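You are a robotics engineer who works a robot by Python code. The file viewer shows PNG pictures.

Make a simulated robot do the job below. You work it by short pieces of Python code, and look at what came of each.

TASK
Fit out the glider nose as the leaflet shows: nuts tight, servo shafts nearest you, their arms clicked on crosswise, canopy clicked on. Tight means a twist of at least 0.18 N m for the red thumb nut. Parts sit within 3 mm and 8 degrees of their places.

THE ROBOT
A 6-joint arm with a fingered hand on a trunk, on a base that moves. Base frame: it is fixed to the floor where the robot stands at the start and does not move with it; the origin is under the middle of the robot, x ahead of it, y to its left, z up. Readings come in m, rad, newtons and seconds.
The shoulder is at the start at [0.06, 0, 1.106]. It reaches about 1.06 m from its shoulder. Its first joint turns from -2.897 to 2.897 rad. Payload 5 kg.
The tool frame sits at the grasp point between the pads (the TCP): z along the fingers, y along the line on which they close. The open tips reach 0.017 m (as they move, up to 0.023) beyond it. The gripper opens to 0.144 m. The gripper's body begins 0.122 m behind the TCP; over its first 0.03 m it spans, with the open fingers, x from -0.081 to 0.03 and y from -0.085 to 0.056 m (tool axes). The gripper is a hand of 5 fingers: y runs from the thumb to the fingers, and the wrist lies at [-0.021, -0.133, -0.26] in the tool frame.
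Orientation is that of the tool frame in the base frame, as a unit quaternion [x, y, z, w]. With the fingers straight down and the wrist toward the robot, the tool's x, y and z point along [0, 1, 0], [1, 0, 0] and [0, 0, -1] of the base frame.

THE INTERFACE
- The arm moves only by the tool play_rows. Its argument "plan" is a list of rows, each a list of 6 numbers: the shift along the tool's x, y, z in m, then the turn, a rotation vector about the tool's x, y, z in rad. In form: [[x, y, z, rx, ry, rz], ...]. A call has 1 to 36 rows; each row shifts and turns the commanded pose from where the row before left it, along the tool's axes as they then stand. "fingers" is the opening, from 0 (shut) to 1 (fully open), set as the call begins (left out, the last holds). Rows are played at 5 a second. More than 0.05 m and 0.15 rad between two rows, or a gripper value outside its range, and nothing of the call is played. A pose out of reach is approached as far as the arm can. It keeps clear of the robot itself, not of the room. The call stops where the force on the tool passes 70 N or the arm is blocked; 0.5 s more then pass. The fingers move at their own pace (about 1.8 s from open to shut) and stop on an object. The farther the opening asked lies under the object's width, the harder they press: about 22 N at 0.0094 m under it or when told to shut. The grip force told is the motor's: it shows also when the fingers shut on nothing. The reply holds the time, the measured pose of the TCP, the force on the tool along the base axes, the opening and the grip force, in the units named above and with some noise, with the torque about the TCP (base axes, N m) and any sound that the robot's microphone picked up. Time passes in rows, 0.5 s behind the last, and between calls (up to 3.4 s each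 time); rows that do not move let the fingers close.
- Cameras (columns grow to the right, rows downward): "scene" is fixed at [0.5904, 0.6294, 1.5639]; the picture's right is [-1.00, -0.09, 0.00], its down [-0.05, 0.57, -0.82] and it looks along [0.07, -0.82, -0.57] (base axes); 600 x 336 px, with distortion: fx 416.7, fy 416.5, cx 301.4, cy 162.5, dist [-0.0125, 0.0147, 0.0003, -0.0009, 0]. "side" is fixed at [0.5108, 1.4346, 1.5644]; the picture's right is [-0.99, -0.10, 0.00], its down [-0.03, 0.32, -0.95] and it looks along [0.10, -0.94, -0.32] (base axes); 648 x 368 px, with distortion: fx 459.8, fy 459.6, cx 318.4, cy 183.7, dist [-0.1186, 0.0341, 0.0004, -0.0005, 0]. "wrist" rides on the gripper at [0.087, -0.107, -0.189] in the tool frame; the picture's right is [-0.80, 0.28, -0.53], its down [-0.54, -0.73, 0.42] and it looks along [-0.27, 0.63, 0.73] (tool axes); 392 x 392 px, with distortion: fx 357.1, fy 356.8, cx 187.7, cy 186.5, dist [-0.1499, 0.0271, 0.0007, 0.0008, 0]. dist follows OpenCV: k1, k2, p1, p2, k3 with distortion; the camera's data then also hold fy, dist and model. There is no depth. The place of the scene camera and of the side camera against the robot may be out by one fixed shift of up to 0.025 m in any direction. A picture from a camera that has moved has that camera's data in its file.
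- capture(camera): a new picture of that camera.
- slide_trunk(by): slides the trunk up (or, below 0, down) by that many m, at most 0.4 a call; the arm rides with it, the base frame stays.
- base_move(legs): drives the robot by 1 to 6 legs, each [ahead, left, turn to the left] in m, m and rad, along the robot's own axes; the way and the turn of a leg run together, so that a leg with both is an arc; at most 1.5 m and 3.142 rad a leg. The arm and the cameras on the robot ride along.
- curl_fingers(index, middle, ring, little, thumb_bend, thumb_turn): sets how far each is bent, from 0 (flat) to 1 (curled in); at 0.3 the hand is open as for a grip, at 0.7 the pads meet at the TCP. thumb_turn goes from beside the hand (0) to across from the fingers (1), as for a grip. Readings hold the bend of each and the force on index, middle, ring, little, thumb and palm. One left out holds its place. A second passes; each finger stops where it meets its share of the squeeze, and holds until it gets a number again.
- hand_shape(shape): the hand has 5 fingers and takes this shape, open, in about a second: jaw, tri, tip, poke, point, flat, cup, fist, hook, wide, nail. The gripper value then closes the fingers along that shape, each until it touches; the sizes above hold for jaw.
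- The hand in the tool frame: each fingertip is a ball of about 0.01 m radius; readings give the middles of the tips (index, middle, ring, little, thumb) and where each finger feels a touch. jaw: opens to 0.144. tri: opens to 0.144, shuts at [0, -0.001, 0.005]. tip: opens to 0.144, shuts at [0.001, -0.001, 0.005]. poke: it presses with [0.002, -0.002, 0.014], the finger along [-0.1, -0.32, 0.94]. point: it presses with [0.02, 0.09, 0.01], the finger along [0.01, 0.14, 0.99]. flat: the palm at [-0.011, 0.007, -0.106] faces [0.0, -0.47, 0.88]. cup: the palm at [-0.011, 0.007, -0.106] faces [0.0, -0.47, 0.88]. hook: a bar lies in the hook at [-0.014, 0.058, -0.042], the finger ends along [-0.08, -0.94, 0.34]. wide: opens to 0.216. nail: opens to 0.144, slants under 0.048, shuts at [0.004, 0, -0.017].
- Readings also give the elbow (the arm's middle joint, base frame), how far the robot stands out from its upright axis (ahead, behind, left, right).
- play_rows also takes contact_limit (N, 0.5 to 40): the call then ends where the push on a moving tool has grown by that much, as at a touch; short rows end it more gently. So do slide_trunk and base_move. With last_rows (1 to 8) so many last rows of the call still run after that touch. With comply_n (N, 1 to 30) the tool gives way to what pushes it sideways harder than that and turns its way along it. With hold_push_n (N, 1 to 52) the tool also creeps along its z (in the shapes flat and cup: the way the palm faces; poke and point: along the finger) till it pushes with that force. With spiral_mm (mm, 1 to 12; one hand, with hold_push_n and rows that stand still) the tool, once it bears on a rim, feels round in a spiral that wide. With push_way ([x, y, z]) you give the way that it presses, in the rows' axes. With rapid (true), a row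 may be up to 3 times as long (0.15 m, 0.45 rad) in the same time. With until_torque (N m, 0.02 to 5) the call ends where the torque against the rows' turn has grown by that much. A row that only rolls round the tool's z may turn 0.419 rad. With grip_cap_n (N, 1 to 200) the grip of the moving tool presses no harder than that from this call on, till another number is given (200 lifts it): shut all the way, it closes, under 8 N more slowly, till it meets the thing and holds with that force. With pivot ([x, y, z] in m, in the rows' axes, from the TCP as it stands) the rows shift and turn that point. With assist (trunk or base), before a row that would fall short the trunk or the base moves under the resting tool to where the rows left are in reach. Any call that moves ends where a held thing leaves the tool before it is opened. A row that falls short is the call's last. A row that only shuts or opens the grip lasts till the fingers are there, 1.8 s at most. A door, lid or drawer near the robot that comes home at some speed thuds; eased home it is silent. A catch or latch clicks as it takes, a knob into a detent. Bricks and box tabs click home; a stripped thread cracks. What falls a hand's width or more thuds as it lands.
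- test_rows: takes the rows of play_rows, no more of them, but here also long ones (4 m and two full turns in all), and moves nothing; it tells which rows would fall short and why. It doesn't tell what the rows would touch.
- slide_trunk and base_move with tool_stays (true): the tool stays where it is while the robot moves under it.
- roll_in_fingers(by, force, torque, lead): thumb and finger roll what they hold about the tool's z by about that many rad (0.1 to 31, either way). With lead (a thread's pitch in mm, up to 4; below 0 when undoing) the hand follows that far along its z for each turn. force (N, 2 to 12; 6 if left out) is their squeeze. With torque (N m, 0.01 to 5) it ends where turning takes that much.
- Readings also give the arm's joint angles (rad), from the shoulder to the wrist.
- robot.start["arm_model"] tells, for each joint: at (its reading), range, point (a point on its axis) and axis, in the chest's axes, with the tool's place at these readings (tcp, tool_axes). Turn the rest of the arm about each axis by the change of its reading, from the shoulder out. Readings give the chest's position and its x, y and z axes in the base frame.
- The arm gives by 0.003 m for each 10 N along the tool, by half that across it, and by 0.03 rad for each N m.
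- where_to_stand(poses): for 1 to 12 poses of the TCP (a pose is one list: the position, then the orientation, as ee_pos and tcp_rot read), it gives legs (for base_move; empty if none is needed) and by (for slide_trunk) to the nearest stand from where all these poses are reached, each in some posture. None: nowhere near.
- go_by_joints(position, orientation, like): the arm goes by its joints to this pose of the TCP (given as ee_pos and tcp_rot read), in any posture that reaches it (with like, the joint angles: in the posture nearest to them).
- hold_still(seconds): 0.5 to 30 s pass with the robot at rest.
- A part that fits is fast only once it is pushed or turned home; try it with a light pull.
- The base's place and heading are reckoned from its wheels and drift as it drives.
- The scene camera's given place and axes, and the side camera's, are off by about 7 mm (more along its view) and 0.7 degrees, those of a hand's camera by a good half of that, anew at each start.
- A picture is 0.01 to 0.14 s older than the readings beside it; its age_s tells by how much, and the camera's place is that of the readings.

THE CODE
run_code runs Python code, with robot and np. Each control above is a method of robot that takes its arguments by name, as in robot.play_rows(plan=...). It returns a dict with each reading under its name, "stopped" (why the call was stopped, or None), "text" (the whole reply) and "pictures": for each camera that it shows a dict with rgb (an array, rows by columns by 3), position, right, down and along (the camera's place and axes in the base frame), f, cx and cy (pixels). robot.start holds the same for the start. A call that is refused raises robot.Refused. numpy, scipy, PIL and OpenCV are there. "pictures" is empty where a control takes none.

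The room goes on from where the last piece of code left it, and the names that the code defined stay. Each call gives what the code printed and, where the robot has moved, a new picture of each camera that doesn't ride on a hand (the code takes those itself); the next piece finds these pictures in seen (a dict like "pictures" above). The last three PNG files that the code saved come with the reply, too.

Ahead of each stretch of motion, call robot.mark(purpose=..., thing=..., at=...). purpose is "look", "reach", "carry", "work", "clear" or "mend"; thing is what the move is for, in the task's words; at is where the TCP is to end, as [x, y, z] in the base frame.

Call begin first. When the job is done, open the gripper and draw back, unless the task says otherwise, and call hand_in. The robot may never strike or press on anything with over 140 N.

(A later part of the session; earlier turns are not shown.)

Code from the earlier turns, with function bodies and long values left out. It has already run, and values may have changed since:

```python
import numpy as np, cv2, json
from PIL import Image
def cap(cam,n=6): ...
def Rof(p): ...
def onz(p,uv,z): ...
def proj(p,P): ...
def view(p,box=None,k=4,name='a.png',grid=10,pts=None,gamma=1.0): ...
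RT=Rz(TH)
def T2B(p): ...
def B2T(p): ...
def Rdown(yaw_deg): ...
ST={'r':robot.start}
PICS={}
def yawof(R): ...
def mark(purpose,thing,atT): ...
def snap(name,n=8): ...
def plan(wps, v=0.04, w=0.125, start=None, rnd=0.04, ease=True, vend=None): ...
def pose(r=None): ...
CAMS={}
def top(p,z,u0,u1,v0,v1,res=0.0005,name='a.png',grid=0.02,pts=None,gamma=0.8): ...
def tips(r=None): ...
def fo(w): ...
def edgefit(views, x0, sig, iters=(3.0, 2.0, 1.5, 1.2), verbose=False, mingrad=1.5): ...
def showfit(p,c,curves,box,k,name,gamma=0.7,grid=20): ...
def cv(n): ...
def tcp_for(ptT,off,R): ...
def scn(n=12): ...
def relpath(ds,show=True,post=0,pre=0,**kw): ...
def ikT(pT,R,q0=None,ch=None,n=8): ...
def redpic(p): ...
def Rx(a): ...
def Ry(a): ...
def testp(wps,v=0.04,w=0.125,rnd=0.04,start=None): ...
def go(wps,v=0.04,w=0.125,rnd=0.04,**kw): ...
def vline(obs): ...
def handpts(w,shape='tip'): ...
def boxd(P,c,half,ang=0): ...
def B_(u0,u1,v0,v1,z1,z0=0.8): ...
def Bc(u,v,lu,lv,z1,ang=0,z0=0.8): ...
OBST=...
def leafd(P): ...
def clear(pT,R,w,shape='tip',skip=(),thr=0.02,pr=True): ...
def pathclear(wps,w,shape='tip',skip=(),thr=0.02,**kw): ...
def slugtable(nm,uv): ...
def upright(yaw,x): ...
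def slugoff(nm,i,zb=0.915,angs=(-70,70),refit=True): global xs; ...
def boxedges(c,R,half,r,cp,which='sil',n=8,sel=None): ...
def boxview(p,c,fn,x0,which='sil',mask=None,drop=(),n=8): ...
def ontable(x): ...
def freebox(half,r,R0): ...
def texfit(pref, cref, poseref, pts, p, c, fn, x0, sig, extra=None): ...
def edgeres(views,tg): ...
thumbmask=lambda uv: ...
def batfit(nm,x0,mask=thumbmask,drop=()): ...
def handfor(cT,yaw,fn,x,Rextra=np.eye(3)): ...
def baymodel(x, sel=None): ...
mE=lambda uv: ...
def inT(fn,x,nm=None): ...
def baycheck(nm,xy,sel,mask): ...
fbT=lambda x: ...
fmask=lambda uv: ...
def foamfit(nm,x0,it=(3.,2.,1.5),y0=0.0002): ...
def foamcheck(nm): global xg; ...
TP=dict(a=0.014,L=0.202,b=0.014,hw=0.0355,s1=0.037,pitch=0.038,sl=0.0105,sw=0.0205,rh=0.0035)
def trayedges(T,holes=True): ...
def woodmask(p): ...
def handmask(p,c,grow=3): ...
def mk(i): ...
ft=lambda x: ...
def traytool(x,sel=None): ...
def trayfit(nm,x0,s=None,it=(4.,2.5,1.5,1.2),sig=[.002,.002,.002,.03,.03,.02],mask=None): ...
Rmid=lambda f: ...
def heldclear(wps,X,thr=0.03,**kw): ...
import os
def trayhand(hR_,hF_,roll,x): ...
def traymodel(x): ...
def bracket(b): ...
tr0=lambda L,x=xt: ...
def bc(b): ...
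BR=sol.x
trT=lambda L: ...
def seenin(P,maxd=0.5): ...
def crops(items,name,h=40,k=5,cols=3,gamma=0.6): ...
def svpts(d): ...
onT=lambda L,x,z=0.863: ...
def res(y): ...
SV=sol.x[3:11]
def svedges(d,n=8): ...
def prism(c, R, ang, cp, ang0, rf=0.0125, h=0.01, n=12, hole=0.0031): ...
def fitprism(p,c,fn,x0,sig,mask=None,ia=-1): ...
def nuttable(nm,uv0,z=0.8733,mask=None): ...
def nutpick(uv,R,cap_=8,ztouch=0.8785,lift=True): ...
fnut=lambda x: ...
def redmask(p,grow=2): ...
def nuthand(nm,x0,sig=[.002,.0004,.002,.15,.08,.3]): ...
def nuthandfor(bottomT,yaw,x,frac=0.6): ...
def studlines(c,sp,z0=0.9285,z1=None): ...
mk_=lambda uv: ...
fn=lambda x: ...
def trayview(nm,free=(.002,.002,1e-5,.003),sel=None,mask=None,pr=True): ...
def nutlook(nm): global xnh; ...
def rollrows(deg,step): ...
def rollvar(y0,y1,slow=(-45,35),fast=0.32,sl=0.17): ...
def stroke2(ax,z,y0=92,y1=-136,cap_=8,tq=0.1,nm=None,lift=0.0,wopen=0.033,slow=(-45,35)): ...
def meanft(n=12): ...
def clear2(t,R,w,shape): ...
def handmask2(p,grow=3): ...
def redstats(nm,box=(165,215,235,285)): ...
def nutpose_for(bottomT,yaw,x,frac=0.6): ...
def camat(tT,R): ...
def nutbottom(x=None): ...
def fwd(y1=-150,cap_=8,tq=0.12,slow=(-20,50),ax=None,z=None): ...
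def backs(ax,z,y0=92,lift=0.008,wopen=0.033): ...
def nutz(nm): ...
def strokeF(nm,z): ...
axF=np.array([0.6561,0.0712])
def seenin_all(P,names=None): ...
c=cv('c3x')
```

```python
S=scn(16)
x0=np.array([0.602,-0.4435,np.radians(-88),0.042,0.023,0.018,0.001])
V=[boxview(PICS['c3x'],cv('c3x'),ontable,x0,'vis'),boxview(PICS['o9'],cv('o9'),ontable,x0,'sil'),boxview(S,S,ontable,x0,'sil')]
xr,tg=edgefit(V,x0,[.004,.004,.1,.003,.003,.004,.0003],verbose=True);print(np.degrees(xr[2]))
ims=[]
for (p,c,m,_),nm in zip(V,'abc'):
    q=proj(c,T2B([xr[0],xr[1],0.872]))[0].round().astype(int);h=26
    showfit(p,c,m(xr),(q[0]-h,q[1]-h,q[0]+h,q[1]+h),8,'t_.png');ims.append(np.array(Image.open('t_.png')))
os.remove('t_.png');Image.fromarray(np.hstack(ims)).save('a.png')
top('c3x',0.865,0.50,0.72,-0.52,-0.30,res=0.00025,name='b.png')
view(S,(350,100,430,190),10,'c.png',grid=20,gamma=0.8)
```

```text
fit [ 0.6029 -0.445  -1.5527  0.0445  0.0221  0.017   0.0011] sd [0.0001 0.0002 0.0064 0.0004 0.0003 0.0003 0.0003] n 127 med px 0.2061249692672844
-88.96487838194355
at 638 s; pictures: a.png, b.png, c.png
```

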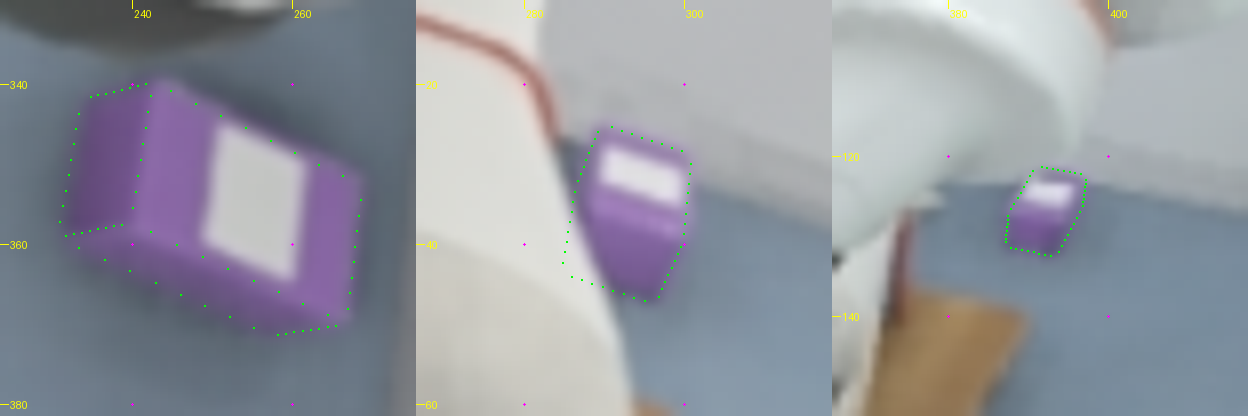

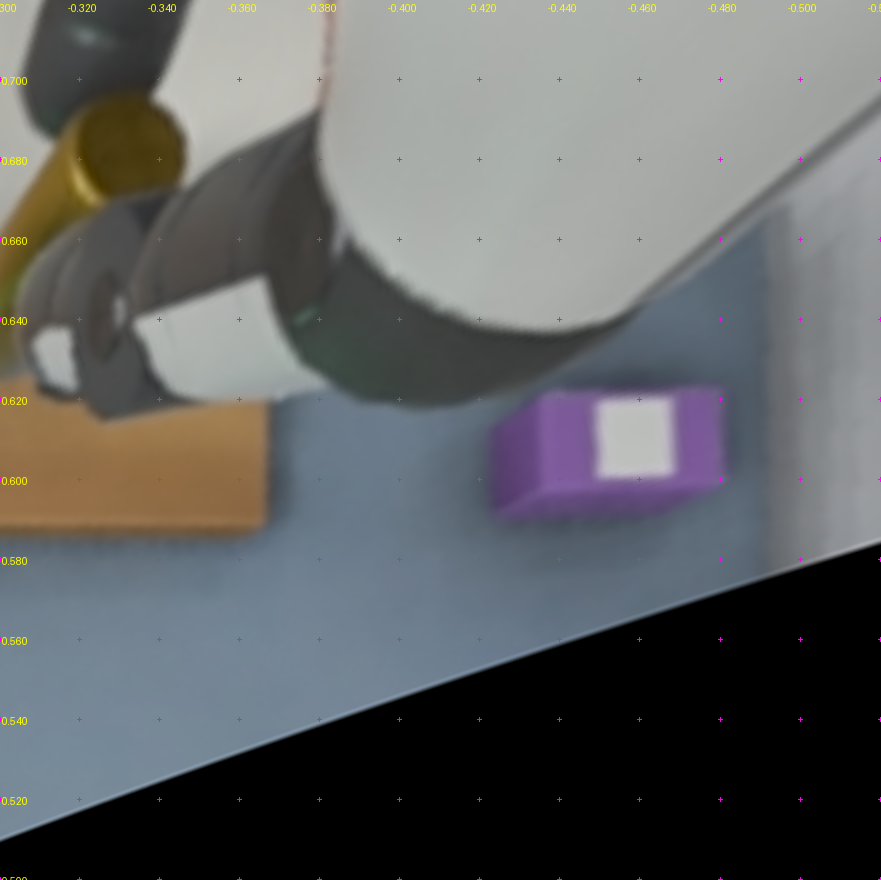

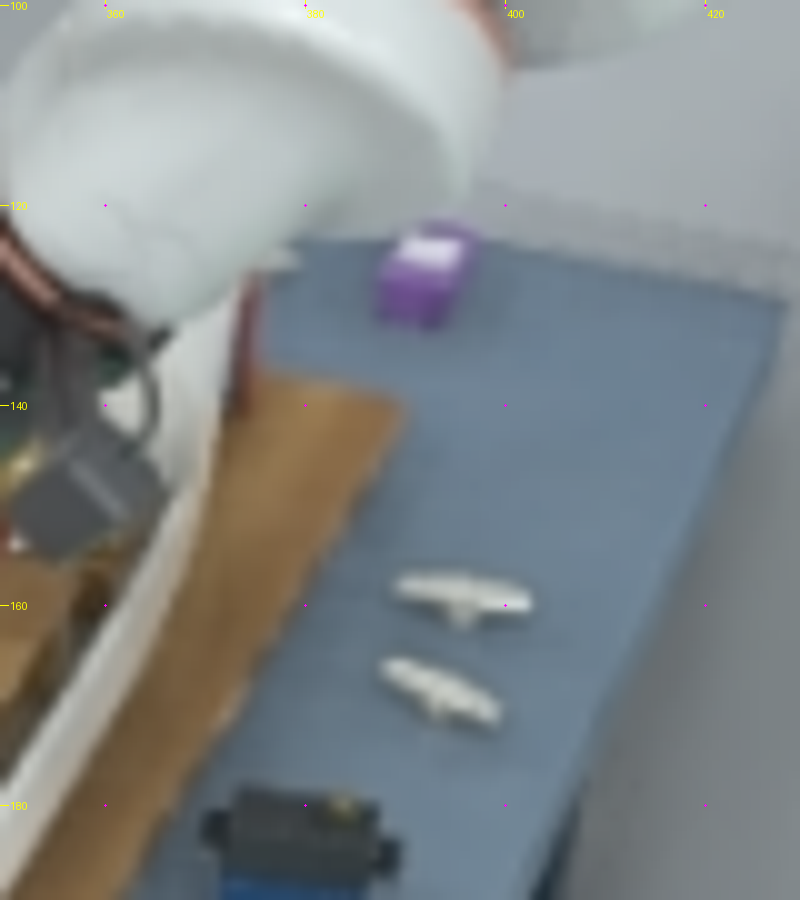

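```python
def seenin_all(P,names=None):
    out=[]
    for n in (names or PICS):
        try: c=cv(n)
        except Exception as e: continue
        X=(T2B(P)-c['position'])@Rof(c)
        if X[2]<0.05: continue
        q=proj(c,T2B(P))[0]
        if 10<q[0]<382 and 10<q[1]<382 and abs(X[0]/X[2])<0.75 and abs(X[1]/X[2])<0.75: out.append((n,int(q[0]),int(q[1]),round(float(X[2]),2)))
    return out
print(seenin_all([0.66,-0.44,0.87]))
print(seenin_all([0.656,-0.40,0.925]))
crops([(n,[0.66,-0.43,0.88]) for n in ('c1','c2','c3x','n6','j10','d3')],'b.png',h=60,k=3,cols=3,gamma=0.7)
sd=cap('side',16);view(sd,(340,160,420,220),12,'a.png',grid=20,gamma=0.8)
for yw in (1,181-360):
  for ln in (0,-0.1,-0.2,-0.3,0.1,0.2,0.3):
    for tx in (0,-0.2):
      R=Rdown(yw)@Ry(ln)@Rx(tx);t=tcp_for([0.603,-0.443,0.8765],[0,-0.0005,0.005],R)
      print(yw,ln,tx,clear2(t,R,0.032,'tip')[:4])
```

```text
[('s1', 372, 98, 0.69), ('s2', 377, 96, 0.68), ('n6', 295, 53, 0.66), ('c1', 255, 231, 0.4), ('c2', 258, 231, 0.39), ('c3x', 253, 312, 0.45), ('d3', 200, 191, 0.51), ('d4', 204, 189, 0.51), ('d5', 211, 188, 0.51), ('d6', 180, 195, 0.54), ('j1', 44, 10, 0.37), ('j7', 46, 14, 0.37), ('j8o', 213, 70, 0.48), ('j8', 210, 75, 0.48), ('o8', 271, 33, 0.61), ('o9', 262, 27, 0.61), ('o10', 264, 22, 0.6), ('o11', 358, 203, 0.65), ('o12', 358, 202, 0.65), ('p12', 370, 186, 0.63)]
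[('n6', 314, 42, 0.6), ('c1', 262, 195, 0.35), ('c2', 267, 192, 0.33), ('c3x', 259, 289, 0.4), ('d3', 228, 193, 0.45), ('d4', 232, 192, 0.45), ('d5', 240, 190, 0.45), ('d6', 204, 198, 0.48), ('j8o', 236, 61, 0.42), ('j8', 233, 66, 0.42), ('j10', 35, 30, 0.33), ('o8', 281, 14, 0.54), ('o11', 377, 196, 0.59), ('o12', 377, 195, 0.59)]
1 0 0 [(-41, 'wallR', 'wrist'), (3, 'tail', 'idx3'), (49, 'table', 'curl'), (68, 'hoodR2', 'palm')]
1 0 -0.2 [(-42, 'wallR', 'wrist'), (3, 'tail', 'idx3'), (50, 'table', 'curl'), (71, 'board', 'idx1')]
1 -0.1 0 [(-15, 'wallR', 'wrist'), (-4, 'tail', 'idx3'), (50, 'table', 'curl'), (57, 'hoodR2', 'palm')]
1 -0.1 -0.2 [(-19, 'wallR', 'wrist'), (-4, 'tail', 'idx3'), (52, 'table', 'curl'), (60, 'hoodR2', 'palm')]
1 -0.2 0 [(-10, 'tail', 'idx3'), (12, 'wallR', 'wrist'), (47, 'hoodR2', 'palm'), (51, 'table', 'curl')]
1 -0.2 -0.2 [(-11, 'tail', 'idx3'), (5, 'wallR', 'wrist'), (49, 'hoodR2', 'palm'), (52, 'table', 'curl')]
1 -0.3 0 [(-16, 'tail', 'idx3'), (25, 'wallR', 'palm'), (36, 'hoodR2', 'palm'), (51, 'table', 'curl')]
1 -0.3 -0.2 [(-11, 'tail', 'idx2'), (25, 'wallR', 'curl'), (38, 'hoodR2', 'palm'), (53, 'table', 'curl')]
1 0.1 0 [(-68, 'wallR', 'wrist'), (10, 'tail', 'idx3'), (47, 'table', 'curl'), (71, 'board', 'idx1')]
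1 0.1 -0.2 [(-65, 'wallR', 'wrist'), (11, 'tail', 'idx3'), (49, 'table', 'curl'), (71, 'board', 'th1')]
1 0.2 0 [(-94, 'wallR', 'wrist'), (14, 'tail', 'idx1'), (45, 'table', 'curl'), (71, 'board', 'idx1')]
1 0.2 -0.2 [(-88, 'wallR', 'wrist'), (15, 'tail', 'idx1'), (46, 'table', 'curl'), (71, 'board', 'th1')]
1 0.3 0 [(-119, 'wallR', 'wrist'), (16, 'tail', 'idx1'), (43, 'table', 'curl'), (71, 'board', 'idx1')]
1 0.3 -0.2 [(-110, 'wallR', 'wrist'), (17, 'tail', 'idx1'), (44, 'table', 'curl'), (71, 'board', 'th1')]
-179 0 0 [(-46, 'wallR', 'cam'), (8, 'tail', 'th3'), (32, 'hoodR2', 'curlT'), (49, 'table', 'curl')]
-179 0 -0.2 [(-45, 'wallR', 'cam'), (4, 'tail', 'curlT'), (25, 'hoodR2', 'curlT'), (50, 'table', 'curl')]
-179 -0.1 0 [(-66, 'wallR', 'cam'), (13, 'tail', 'th1'), (41, 'hoodR2', 'curlT'), (50, 'table', 'curl')]
-179 -0.1 -0.2 [(-62, 'wallR', 'cam'), (5, 'tail', 'curlT'), (34, 'hoodR2', 'curlT'), (52, 'table', 'curl')]
-179 -0.2 0 [(-85, 'wallR', 'cam'), (15, 'tail', 'th1'), (49, 'hoodR2', 'curl'), (51, 'table', 'curl')]
-179 -0.2 -0.2 [(-79, 'wallR', 'cam'), (6, 'tail', 'curlT'), (43, 'hoodR2', 'curl'), (52, 'table', 'curl')]
-179 -0.3 0 [(-102, 'wallR', 'cam'), (17, 'tail', 'th1'), (51, 'table', 'curl'), (56, 'hoodR2', 'curl')]
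-179 -0.3 -0.2 [(-93, 'wallR', 'cam'), (10, 'tail', 'curlT'), (50, 'hoodR2', 'curl'), (53, 'table', 'curl')]
-179 0.1 0 [(-25, 'wallR', 'cam'), (1, 'tail', 'th3'), (22, 'hoodR2', 'curlT'), (47, 'table', 'curl')]
-179 0.1 -0.2 [(-27, 'wallR', 'cam'), (-1, 'tail', 'th3'), (16, 'hoodR2', 'curlT'), (49, 'table', 'curl')]
-179 0.2 0 [(-6, 'tail', 'th3'), (-3, 'wallR', 'cam'), (15, 'hoodR2', 'curlT'), (45, 'table', 'curl')]
-179 0.2 -0.2 [(-8, 'tail', 'th3'), (-8, 'wallR', 'cam'), (7, 'hoodR2', 'curlT'), (46, 'table', 'curl')]
-179 0.3 0 [(-12, 'tail', 'th3'), (10, 'hoodR2', 'curlT'), (19, 'wallR', 'cam'), (43, 'board', 'curl')]
-179 0.3 -0.2 [(-16, 'tail', 'th3'), (-1, 'hoodR2', 'curlT'), (11, 'wallR', 'cam'), (44, 'board', 'curl')]
at 638 s; pictures: b.png, a.png
```

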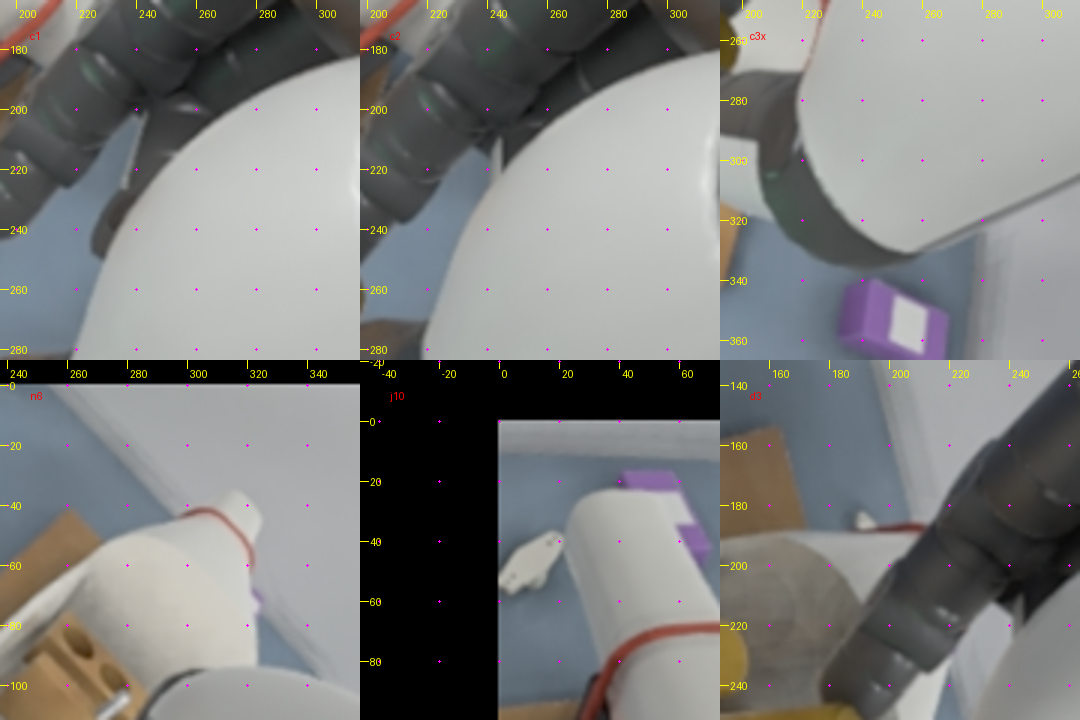

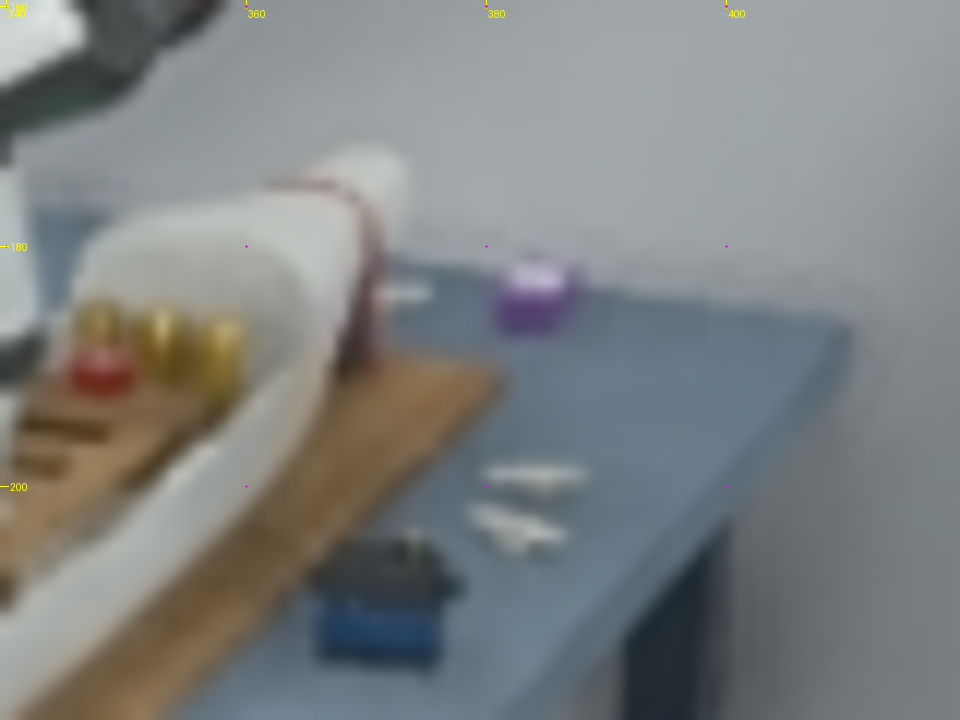

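```python
print(CAMS.keys() if len(CAMS)<60 else list(CAMS.keys())[:60])
def tailcurves(x):
    u,z,r,ve,r2=x
    out=[]
    for v,rr in ((ve,r),(-0.35,r2)):
        a=np.linspace(0,2*np.pi,40);out.append(np.c_[u+rr*np.cos(a),np.full(40,v),z+rr*np.sin(a)]@RT.T)
    return out
xt_=[0.656,0.9135+0.015,0.017,-0.40,0.02]
ims=[]
def sidecam(n=16):
    p=cap('side',n);q=dict(CAMS['D']);q['rgb']=p['rgb'];q['rgbf']=p['rgbf'];return q
Sd=sidecam()
VV=[(PICS['j10'],cv('j10')),(PICS['n6'],cv('n6')),(PICS['c2'],cv('c2')),(PICS['o9'],cv('o9')),(Sd,Sd),(CAMS['S'],CAMS['S'])]
def multi(VV,curves,P,name,h=40,k=5,cols=3,gamma=0.7):
    ims=[]
    for p,c in VV:
        q=proj(c,T2B(P))[0].round().astype(int);showfit(p,c,curves,(q[0]-h,q[1]-h,q[0]+h,q[1]+h),k,'t_.png',gamma=gamma);ims.append(np.array(Image.open('t_.png').convert('RGB')))
    os.remove('t_.png')
    while len(ims)%cols: ims.append(ims[0]*0)
    Image.fromarray(np.vstack([np.hstack(ims[i:i+cols]) for i in range(0,len(ims),cols)])).save(name)
multi(VV,tailcurves(xt_),[0.656,-0.385,0.925],'a.png')
```

```text
dict_keys(['D', 'S', 'a1', 'l1', 'l2', 'w1', 'a2', 'a4', 'g1', 'g2', 'g3', 'g4', 'm1', 'n0', 'n1', 'n6', 'n7', 's1', 'b1', 'b6', 'b7', 'c1'])
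at 638 s; pictures: a.png
```

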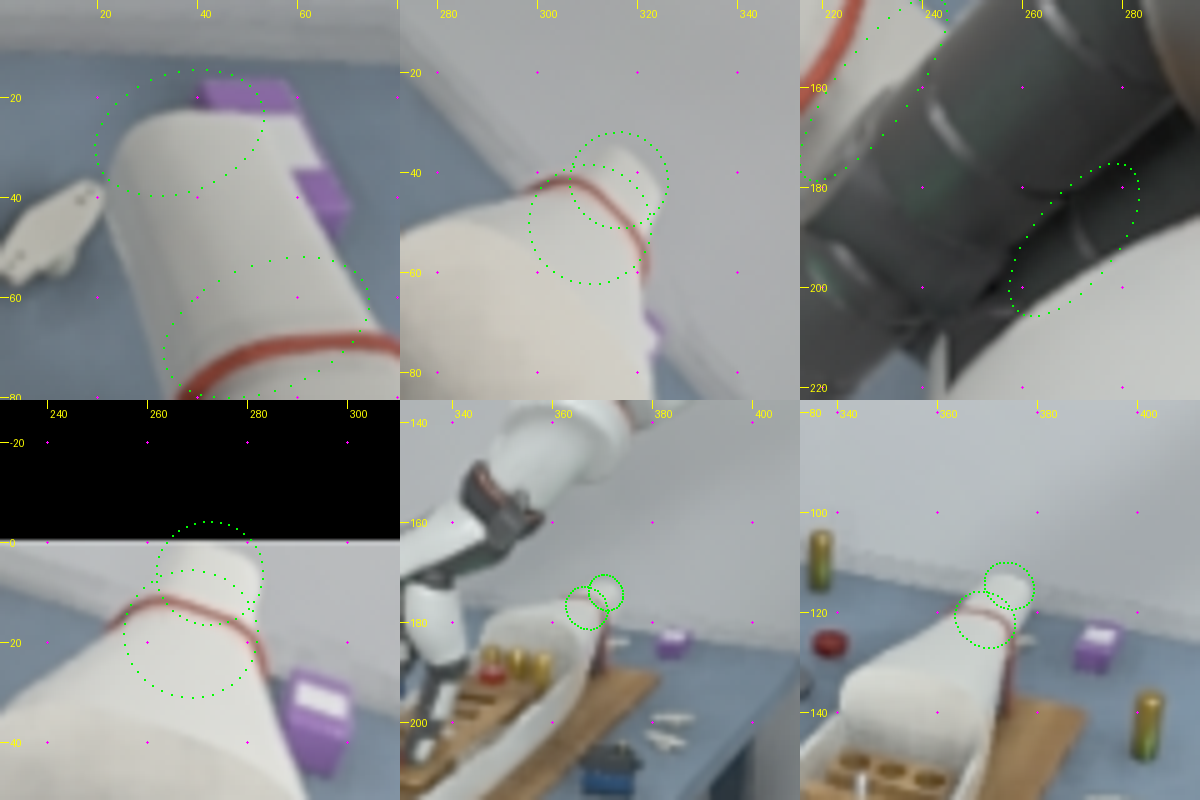

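```python
xt_=[0.656,0.9235,0.0155,-0.397,0.019]
multi(VV,tailcurves(xt_),[0.656,-0.385,0.925],'a.png',h=32,k=6)
c=cv('j10')
for q in [(10,47),(20,38),(2,56)]: print(B2T(onz(c,q,0.872)))
print(B2T(onz(CAMS['S'],(379.3,125.5),0.872)),B2T(onz(cv('d3'),(191,186),0.872)))
```

```text
[ 0.6633 -0.4272  0.872 ]
[ 0.6475 -0.4403  0.872 ]
[ 0.6759 -0.4148  0.872 ]
[ 0.6455 -0.4356  0.872 ] [ 0.674  -0.4112  0.872 ]
at 638 s; pictures: a.png
```

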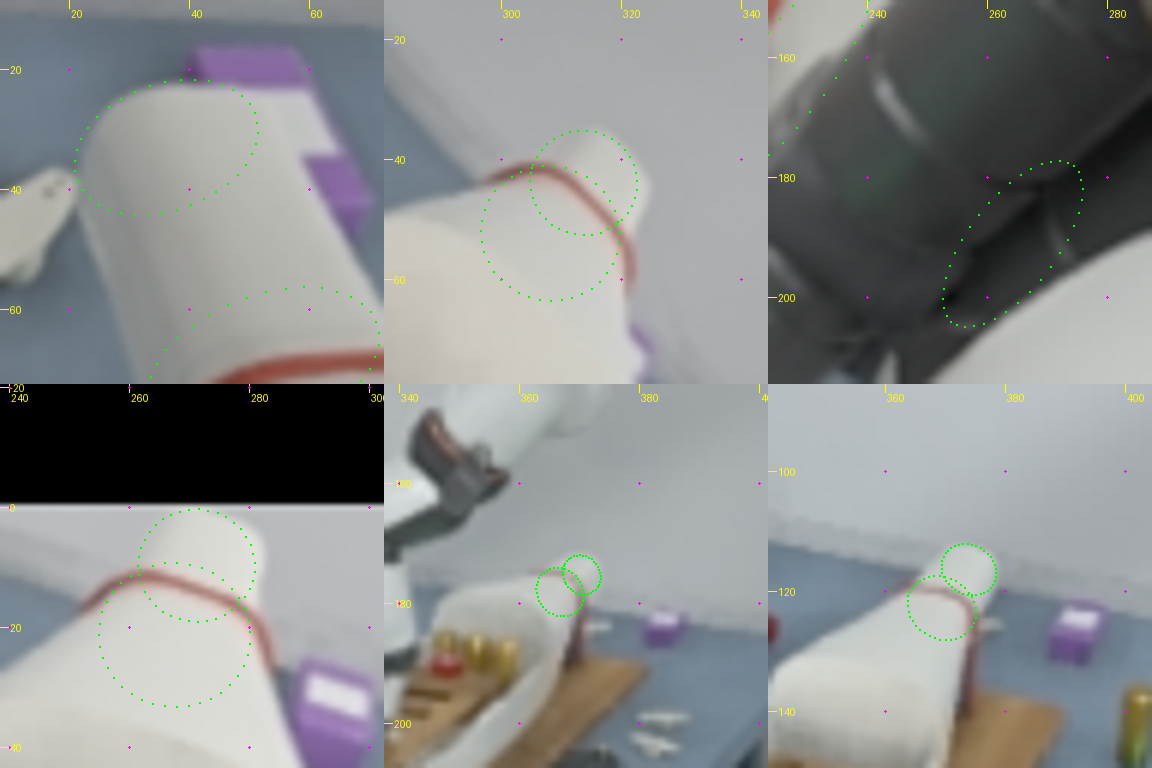

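```python
OBST['tail']=(np.array([0.6555,-0.3745,0.9235]),np.array([0.018,0.0245,0.0175]),0)
OBST['arm3']=(np.array([0.661,-0.426,0.858]),np.array([0.021,0.006,0.016]),42.)
OBST['nutF']=(np.array([0.6562,0.0712,0.92]),np.array([0.0125,0.0125,0.0195]),0)
OBST['nutR']=(np.array([0.6564,-0.1308,0.92]),np.array([0.0125,0.0125,0.0185]),0)
for ln in (-0.2,-0.25,-0.3):
  for dv in (0,0.003):
    R=Rdown(1)@Ry(ln);t=tcp_for([0.603,-0.4445+dv,0.8765],[0,-0.0005,0.005],R)
    q,ok,sv=ikT(t,R,n=20)
    print(ln,dv,t,clear2(t,R,0.032,'tip')[:4],q.round(2),ok,sv)
    for yw in (-90,90):
        R=Rdown(yw)@Ry(ln);t=tcp_for([0.6557,0.0264,0.945],[0,-0.0005,0.005],R);q,ok,sv=ikT(t,R,n=20)
        print('     place',yw,clear2(t,R,0.026,'tip')[:4],q.round(2),ok,sv)
print(B2T(trT([BR[0],0,0])))
```

```text
-0.2 0 [ 0.6035 -0.4435  0.8814] [(4, 'arm3', 'idx1'), (10, 'wallR', 'wrist'), (11, 'tail', 'idx3'), (48, 'hoodR2', 'palm')] [ 0.99  0.16  0.    2.1   0.77  0.64 -1.97] True 0.07134117359307539
     place -90 [(2, 'nutF', 'th1'), (7, 'brk1', 'idx1'), (7, 'brk2', 'th1'), (9, 'studF', 'th1')] [-0.43  0.24  0.    1.81 -1.11  1.9   1.45] True 0.11378063302892497
     place 90 [(0, 'nutF', 'idx1'), (6, 'brk1', 'idx1'), (7, 'brk2', 'idx1'), (8, 'studF', 'idx1')] [ 0.14 -0.04  0.    2.14  0.41  1.29 -2.52] True 0.12887306235867382
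-0.2 0.003 [ 0.6035 -0.4405  0.8814] [(2, 'arm3', 'idx1'), (9, 'tail', 'idx3'), (13, 'wallR', 'wrist'), (45, 'hoodR2', 'palm')] [ 0.98  0.15  0.    2.11  0.77  0.64 -1.97] True 0.07089477229136715
     place -90 [(2, 'nutF', 'th1'), (7, 'brk1', 'idx1'), (7, 'brk2', 'th1'), (9, 'studF', 'th1')] [-0.43  0.24  0.    1.81 -1.11  1.9   1.45] True 0.11378063302892497
     place 90 [(0, 'nutF', 'idx1'), (6, 'brk1', 'idx1'), (7, 'brk2', 'idx1'), (8, 'studF', 'idx1')] [ 0.14 -0.04  0.    2.14  0.41  1.29 -2.52] True 0.12887306235867382
-0.25 0 [ 0.6035 -0.4433  0.8813] [(3, 'arm3', 'idx1'), (7, 'tail', 'idx3'), (18, 'wallR', 'palm'), (43, 'hoodR2', 'palm')] [ 0.97  0.13  0.    2.14  0.82  0.58 -2.  ] True 0.06367723547839681
     place -90 [(2, 'nutF', 'th1'), (7, 'brk1', 'idx1'), (7, 'brk2', 'th1'), (9, 'studF', 'th1')] [-0.42  0.27  0.    1.77 -1.13  1.95  1.38] True 0.11082943059577868
     place 90 [(0, 'nutF', 'idx1'), (6, 'brk1', 'th1'), (7, 'brk2', 'idx1'), (8, 'studF', 'idx1')] [ 0.14 -0.08  0.    2.18  0.45  1.24 -2.56] True 0.12526253835644754
-0.25 0.003 [ 0.6035 -0.4403  0.8813] [(2, 'arm3', 'idx1'), (5, 'tail', 'idx3'), (21, 'wallR', 'palm'), (40, 'hoodR2', 'palm')] [ 0.96  0.13  0.    2.15  0.82  0.57 -2.  ] True 0.06322493020442105
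     place -90 [(2, 'nutF', 'th1'), (7, 'brk1', 'idx1'), (7, 'brk2', 'th1'), (9, 'studF', 'th1')] [-0.42  0.27  0.    1.77 -1.13  1.95  1.38] True 0.11082943059577868
     place 90 [(0, 'nutF', 'idx1'), (6, 'brk1', 'th1'), (7, 'brk2', 'idx1'), (8, 'studF', 'idx1')] [ 0.14 -0.08  0.    2.18  0.45  1.24 -2.56] True 0.12526253835644754
-0.3 0 [ 0.6035 -0.443   0.8813] [(3, 'arm3', 'idx1'), (4, 'tail', 'idx3'), (24, 'wallR', 'palm'), (37, 'hoodR2', 'palm')] [ 0.95  0.11  0.    2.17  0.88  0.51 -2.05] True 0.05598336114838351
     place -90 [(2, 'nutF', 'th1'), (7, 'brk1', 'idx1'), (7, 'brk2', 'th1'), (9, 'studF', 'th1')] [-0.41  0.31  0.    1.73 -1.14  2.01  1.31] True 0.10761508417725821
     place 90 [(0, 'nutF', 'idx1'), (6, 'brk1', 'th1'), (7, 'brk2', 'idx1'), (8, 'studF', 'idx1')] [ 0.15 -0.11  0.    2.22  0.5   1.2  -2.6 ] True 0.12082907852445213
-0.3 0.003 [ 0.6035 -0.44    0.8813] [(1, 'tail', 'idx3'), (2, 'arm3', 'idx1'), (27, 'wallR', 'palm'), (35, 'hoodR2', 'palm')] [ 0.95  0.1   0.    2.18  0.88  0.51 -2.05] True 0.05552721675567229
     place -90 [(2, 'nutF', 'th1'), (7, 'brk1', 'idx1'), (7, 'brk2', 'th1'), (9, 'studF', 'th1')] [-0.41  0.31  0.    1.73 -1.14  2.01  1.31] True 0.10761508417725821
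     place 90 [(0, 'nutF', 'idx1'), (6, 'brk1', 'th1'), (7, 'brk2', 'idx1'), (8, 'studF', 'idx1')] [ 0.15 -0.11  0.    2.22  0.5   1.2  -2.6 ] True 0.12082907852445213
[0.6557 0.0264 0.9284]
at 638 s; pictures: none, as the robot has not moved
```

```python
RR_=Rdown(1)@Ry(-0.22);tR=tcp_for([0.603,-0.4445,0.8775],[0,-0.0005,0.005],RR_)
pT=B2T(pose()[0])
wps=[(pT+[0,0,0.03],None),([0.615,-0.05,0.995],Rdown(3)@Ry(-0.1)),([0.585,-0.34,0.985],RR_),([0.598,-0.4415,0.945],RR_),(tR+[-0.001,0,0.036],RR_)]
print(testp(wps,v=0.042,w=0.12,rnd=0.03))
for p,R in plan(wps,0.042,0.12,rnd=0.03): print(B2T(p),clear2(B2T(p),R,0.032,'tip')[:3])
```

```text
(False, "would fall short: row 8, 9, 10, 11, 12, 13, 14 (row 8: the arm would meet the robot's body; short by 0.019 m and 0.0 rad; another posture of the arm reaches the last pose; with assist the robot looks for a place from which the rows are in reach)\n")
[0.6556 0.0697 0.9659] [(15, 'nutF', 'idx1'), (20, 'studF', 'idx1'), (24, 'formF', 'idx1')]
[0.6449 0.0382 0.9805] [(29, 'brk2', 'idx1'), (31, 'nutF', 'idx1'), (32, 'brk1', 'th1')]
[ 0.631  -0.0027  0.9872] [(39, 'brk1', 'idx1'), (39, 'brk2', 'idx1'), (43, 'rimN', 'th1')]
[ 0.6183 -0.0431  0.9931] [(50, 'rimN', 'th1'), (64, 'brk1', 'idx1'), (68, 'brk2', 'idx1')]
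[ 0.6114 -0.0851  0.9938] [(51, 'nutR', 'idx1'), (52, 'rimN', 'th1'), (57, 'studR', 'idx1')]
[ 0.6069 -0.1286  0.9923] [(40, 'nutR', 'idx1'), (41, 'studR', 'idx1'), (53, 'rimN', 'idx1')]
[ 0.6025 -0.1712  0.9908] [(36, 'slug3', 'idx1'), (40, 'hoodR1', 'idx1'), (40, 'slug2', 'idx1')]
[ 0.5981 -0.2138  0.9894] [(16, 'hoodR1', 'idx1'), (41, 'slug3', 'idx1'), (46, 'slug2', 'idx1')]
[ 0.5936 -0.2564  0.9879] [(15, 'hoodR1', 'idx1'), (28, 'hoodR2', 'idx1'), (70, 'slug3', 'idx1')]
[ 0.5891 -0.2999  0.9864] [(20, 'hoodR2', 'idx1'), (21, 'hoodR1', 'idx1'), (58, 'tail', 'idx1')]
[ 0.5867 -0.3419  0.982 ] [(17, 'hoodR2', 'idx1'), (34, 'tail', 'idx1'), (55, 'hoodR1', 'idx1')]
[ 0.5904 -0.3822  0.9684] [(21, 'tail', 'idx1'), (25, 'hoodR2', 'idx1'), (75, 'wallR', 'palm')]
[ 0.5956 -0.4221  0.9519] [(17, 'tail', 'idx1'), (35, 'wallR', 'palm'), (56, 'hoodR2', 'idx2')]
[ 0.6    -0.4421  0.9332] [(15, 'wallR', 'palm'), (27, 'tail', 'idx2'), (47, 'arm3', 'idx1')]
[ 0.6025 -0.4434  0.9184] [(14, 'wallR', 'palm'), (23, 'tail', 'idx2'), (32, 'arm3', 'idx1')]
at 638 s; pictures: scene, side
```

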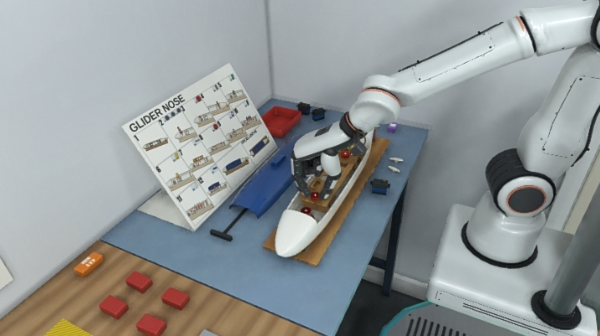

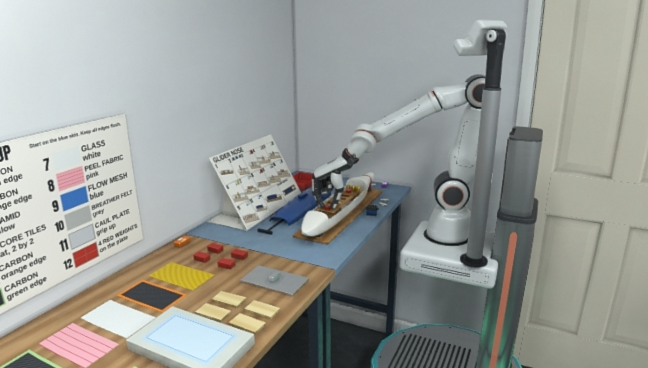

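```python
def jpath(wps,v=0.042,w=0.12,rnd=0.03,wd=0.032,shape='tip',pr=True):
    q=np.array(ST['r']['joint angles']);mx=0;mn=9;cl={}
    for p,R in plan(wps,v,w,rnd=rnd):
        qn,ok,sv=ikT(B2T(p),R,q,4);d=np.abs(qn-q).max();q=qn;c_=clear2(B2T(p),R,wd,shape)
        mx=max(mx,d);mn=min(mn,q[1])
        for dd,k,n in c_:
            if k not in cl or dd<cl[k][0]: cl[k]=(dd,k,n)
        if pr: print(B2T(p),round(yawof(R)),q[[0,1,3,4,5,6]].round(2),round(d,2),c_[:2])
    print('max dq %.2f min q2 %.2f'%(mx,mn),sorted(cl.values())[:5],testp(wps,v,w,rnd))
wps=[(pT+[0,0,0.03],None),([0.665,-0.03,1.0],Rdown(20)@Ry(-0.05)),([0.665,-0.27,1.0],Rdown(18)@Ry(-0.15)),([0.62,-0.40,0.985],Rdown(6)@Ry(-0.22)),([0.602,-0.4415,0.945],RR_),(tR+[-0.001,0,0.036],RR_)]
jpath(wps)
```

```text
Traceback (most recent call last):
  File "code225", line 11, in <module>
    jpath(wps)
    ~~~~~^^^^^
  File "code225", line 4, in jpath
    qn,ok,sv=ikT(B2T(p),R,q,4);d=np.abs(qn-q).max();q=qn;c_=clear2(B2T(p),R,wd,shape)
             ~~~^^^^^^^^^^^^^^
  File "code49", line 15, in ikT
    c,C=ch or chest();q0=np.array(ST['r']['joint angles']) if q0 is None else q0
    ^^^
TypeError: cannot unpack non-iterable int object
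at 638 s; pictures: none, as the robot has not moved
```

```python
def jpath(wps,v=0.042,w=0.12,rnd=0.03,wd=0.032,shape='tip',pr=True):
    q=np.array(ST['r']['joint angles']);mx=0;mn=9;cl={}
    for p,R in plan(wps,v,w,rnd=rnd):
        qn,ok,sv=ikT(B2T(p),R,q,n=4);d=np.abs(qn-q).max();q=qn;c_=clear2(B2T(p),R,wd,shape)
        mx=max(mx,d);mn=min(mn,q[1])
        for dd,k,n in c_:
            if k not in cl or dd<cl[k][0]: cl[k]=(dd,k,n)
        if pr: print(B2T(p),round(yawof(R)),q[[0,1,3,4,5,6]].round(2),round(d,2),c_[:2])
    print('max dq %.2f min q2 %.2f'%(mx,mn),sorted(cl.values())[:5],testp(wps,v,w,rnd))
jpath(wps)
```

```text
[0.6569 0.0701 0.9657] 6 [-0.28 -0.32  2.36 -0.38  0.55  0.22] 0.08 [(15, 'nutF', 'idx1'), (21, 'studF', 'th1')]
[0.6593 0.0402 0.9828] 10 [-0.17 -0.35  2.34 -0.16  0.59 -0.15] 0.37 [(32, 'brk1', 'th1'), (32, 'brk2', 'idx1')]
[0.6626 0.0002 0.9926] 16 [-0.01 -0.36  2.32  0.08  0.65 -0.61] 0.46 [(42, 'brk2', 'idx1'), (45, 'brk1', 'th1')]
[ 0.6647 -0.0402  0.9992] 19 [ 0.13 -0.34  2.29  0.22  0.73 -0.93] 0.33 [(56, 'rimF', 'idx1'), (62, 'brk2', 'idx1')]
[ 0.665  -0.0805  1.    ] 20 [ 0.24 -0.33  2.27  0.28  0.77 -1.11] 0.17 [(54, 'nutR', 'th1'), (57, 'rimF', 'idx1')]
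[ 0.665  -0.1218  1.    ] 19 [ 0.35 -0.3   2.25  0.33  0.81 -1.25] 0.15 [(47, 'studR', 'th1'), (48, 'nutR', 'th1')]
[ 0.665  -0.1622  1.    ] 19 [ 0.45 -0.26  2.22  0.36  0.84 -1.39] 0.13 [(46, 'hoodR1', 'th1'), (46, 'slug3', 'th1')]
[ 0.665  -0.2035  1.    ] 19 [ 0.54 -0.21  2.18  0.39  0.87 -1.5 ] 0.12 [(28, 'hoodR1', 'th1'), (46, 'slug1', 'idx1')]
[ 0.6649 -0.2447  1.    ] 18 [ 0.63 -0.16  2.13  0.41  0.9  -1.61] 0.1 [(27, 'hoodR1', 'idx1'), (41, 'hoodR2', 'th1')]
[ 0.6595 -0.2842  0.9982] 17 [ 0.7  -0.12  2.1   0.42  0.91 -1.67] 0.08 [(25, 'hoodR1', 'idx1'), (30, 'hoodR2', 'idx1')]
[ 0.6466 -0.3231  0.9939] 13 [ 0.77 -0.1   2.08  0.44  0.89 -1.7 ] 0.07 [(26, 'hoodR2', 'idx1'), (39, 'hoodR1', 'idx1')]
[ 0.6334 -0.3612  0.9895] 10 [ 0.84 -0.07  2.07  0.45  0.86 -1.72] 0.07 [(22, 'hoodR2', 'idx1'), (34, 'tail', 'idx1')]
[ 0.6202 -0.3982  0.9808] 6 [ 0.91 -0.03  2.06  0.48  0.83 -1.75] 0.06 [(25, 'tail', 'idx1'), (42, 'hoodR2', 'idx1')]
[ 0.6079 -0.428   0.957 ] 3 [ 0.96  0.02  2.06  0.54  0.77 -1.78] 0.06 [(21, 'tail', 'idx1'), (27, 'wallR', 'wrist')]
[ 0.6023 -0.4423  0.9329] 1 [ 0.98  0.07  2.07  0.61  0.72 -1.83] 0.07 [(15, 'wallR', 'palm'), (27, 'tail', 'idx2')]
[ 0.6025 -0.4434  0.9184] 1 [ 0.98  0.09  2.08  0.65  0.69 -1.87] 0.05 [(14, 'wallR', 'palm'), (23, 'tail', 'idx2')]
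max dq 0.46 min q2 -0.36 [(14, 'wallR', 'palm'), (15, 'nutF', 'idx1'), (21, 'studF', 'th1'), (21, 'tail', 'idx1'), (22, 'hoodR2', 'idx1')] (True, 'every row is in reach\n')
at 638 s; pictures: scene, side
```

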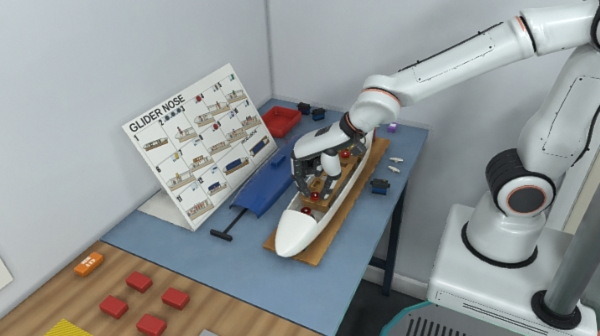

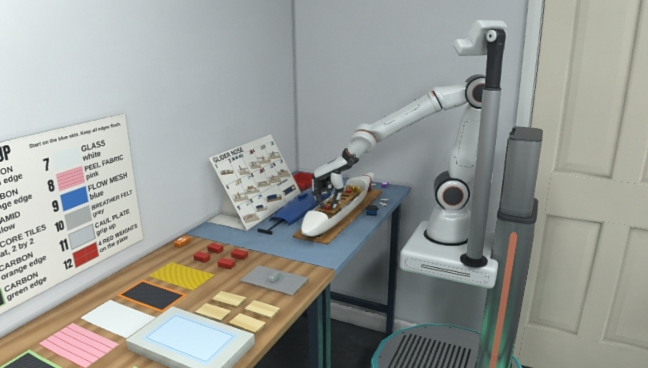

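```python
mark('clear','red nut',pT+[0,0,0.015])
r=relpath([[0,0,0.0005],[0,0,0.005],[0,0,0.012]],fingers=fo(0.032));snap('q0')
mark('reach','receiver',tR)
pT=B2T(pose()[0])
wps=[(pT+[0,-0.003,0.016],None)]+wps[1:]
r=go(wps,v=0.04,w=0.11,rnd=0.03);tips();p=snap('q1')
view(p,None,3,'a.png',grid=50,gamma=0.7)
crops([('q0',[*axF,0.941])],'b.png',h=40,k=8,cols=1,gamma=0.7)
```

```text
t641.0 T [0.6563 0.0728 0.9591] yaw 4.6 z [-0.001  0.006] F [0.1 0.  0.9] Tq [-0.03 -0.01  0.03] w 0.0307 gf 0.1 ff [0.0, 0.1, 0.0, 0.0, 0.1, 0.0] 
t645.2 T [ 0.6032 -0.4451  0.9201] yaw 1.1 z [ 0.001 -0.22 ] F [ 0.4 -0.1 -0.3] Tq [0.01 0.01 0.  ] w 0.0307 gf 0.1 ff [0.1, 0.0, 0.0, 0.0, 0.0, 0.0] 
tips [-0.0008, 0.0261, 0.0065] [0.0006, -0.0269, 0.0036] mid [-0.0113, -0.0059, -0.0669]
at 645 s; pictures: scene, side, a.png, b.png
```

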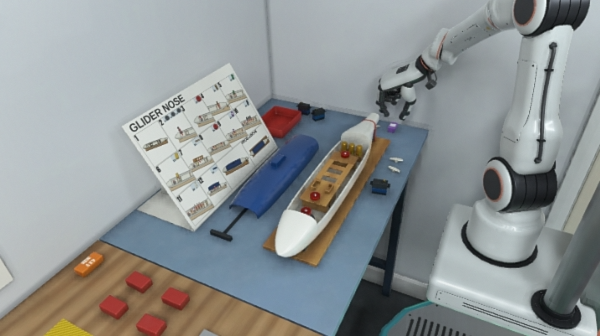

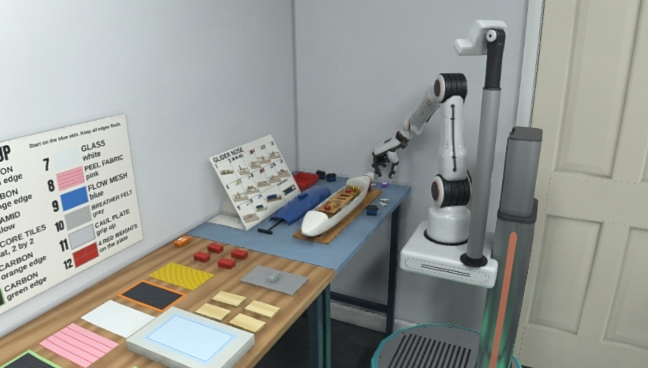

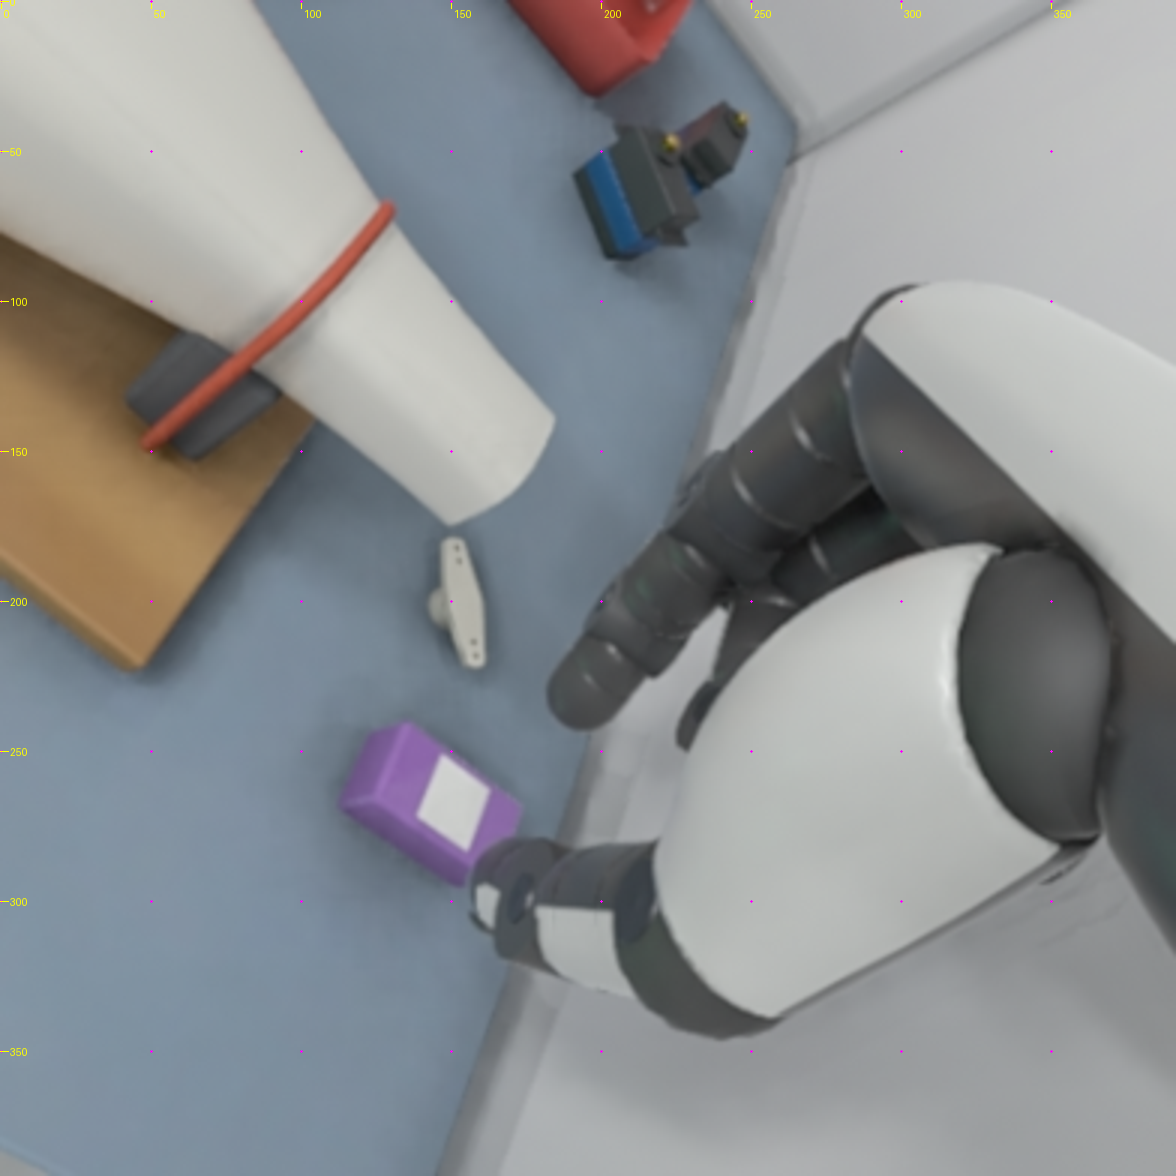

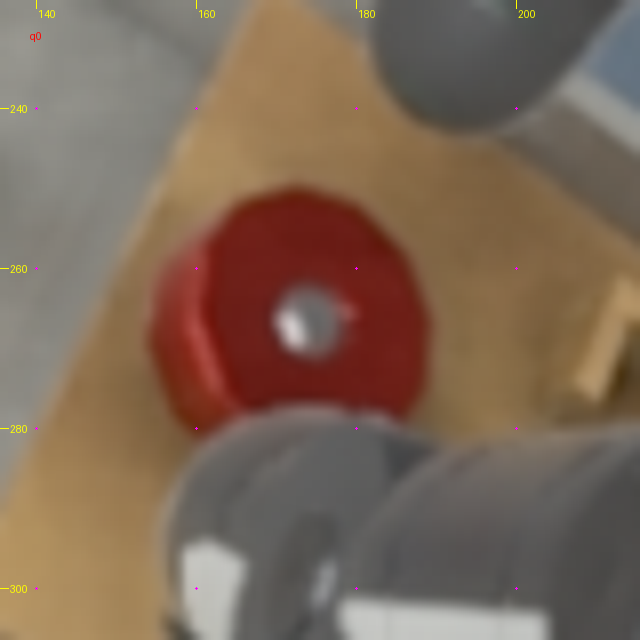

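```python
def purplemask(p,grow=2):
    g=p['rgbf'];m=((g[...,0]>1.12*g[...,1])&(g[...,2]>1.25*g[...,1])).astype(np.uint8);m=cv2.dilate(m,np.ones((2*grow+1,)*2,np.uint8))
    dark=((g.max(2)<110)&(np.abs(g[...,0]-g[...,2])<14)&(np.abs(g[...,0]-g[...,1])<10)).astype(np.uint8);dark=cv2.morphologyEx(dark,cv2.MORPH_OPEN,np.ones((3,3),np.uint8));dark=cv2.dilate(dark,np.ones((7,7),np.uint8))
    return lambda uv:((m>0)&(dark==0))[np.clip(np.round(uv[:,1]).astype(int),0,g.shape[0]-1),np.clip(np.round(uv[:,0]).astype(int),0,g.shape[1]-1)]
x0=np.array([0.603,-0.4445,xr[2],0.042,0.023,0.017,0.001])
V=[boxview(PICS['q1'],cv('q1'),ontable,x0,'vis',mask=purplemask(PICS['q1']))]
xr1,tg=edgefit(V,x0,[.004,.004,.1,.003,.003,.004,.0002],verbose=True);print(np.degrees(xr1[2]))
showfit(PICS['q1'],cv('q1'),V[0][2](xr1),(105,230,185,305),12,'a.png')
view(PICS['q1'],(130,170,180,230),16,'b.png',grid=10,gamma=0.9)
```

```text
fit [ 0.6029 -0.4461 -1.5092  0.0448  0.0232  0.0156  0.001 ] sd [0.0001 0.0002 0.0055 0.0004 0.0002 0.0003 0.0002] n 53 med px 0.14861723221276377
-86.47310504645174
at 645 s; pictures: a.png, b.png
```

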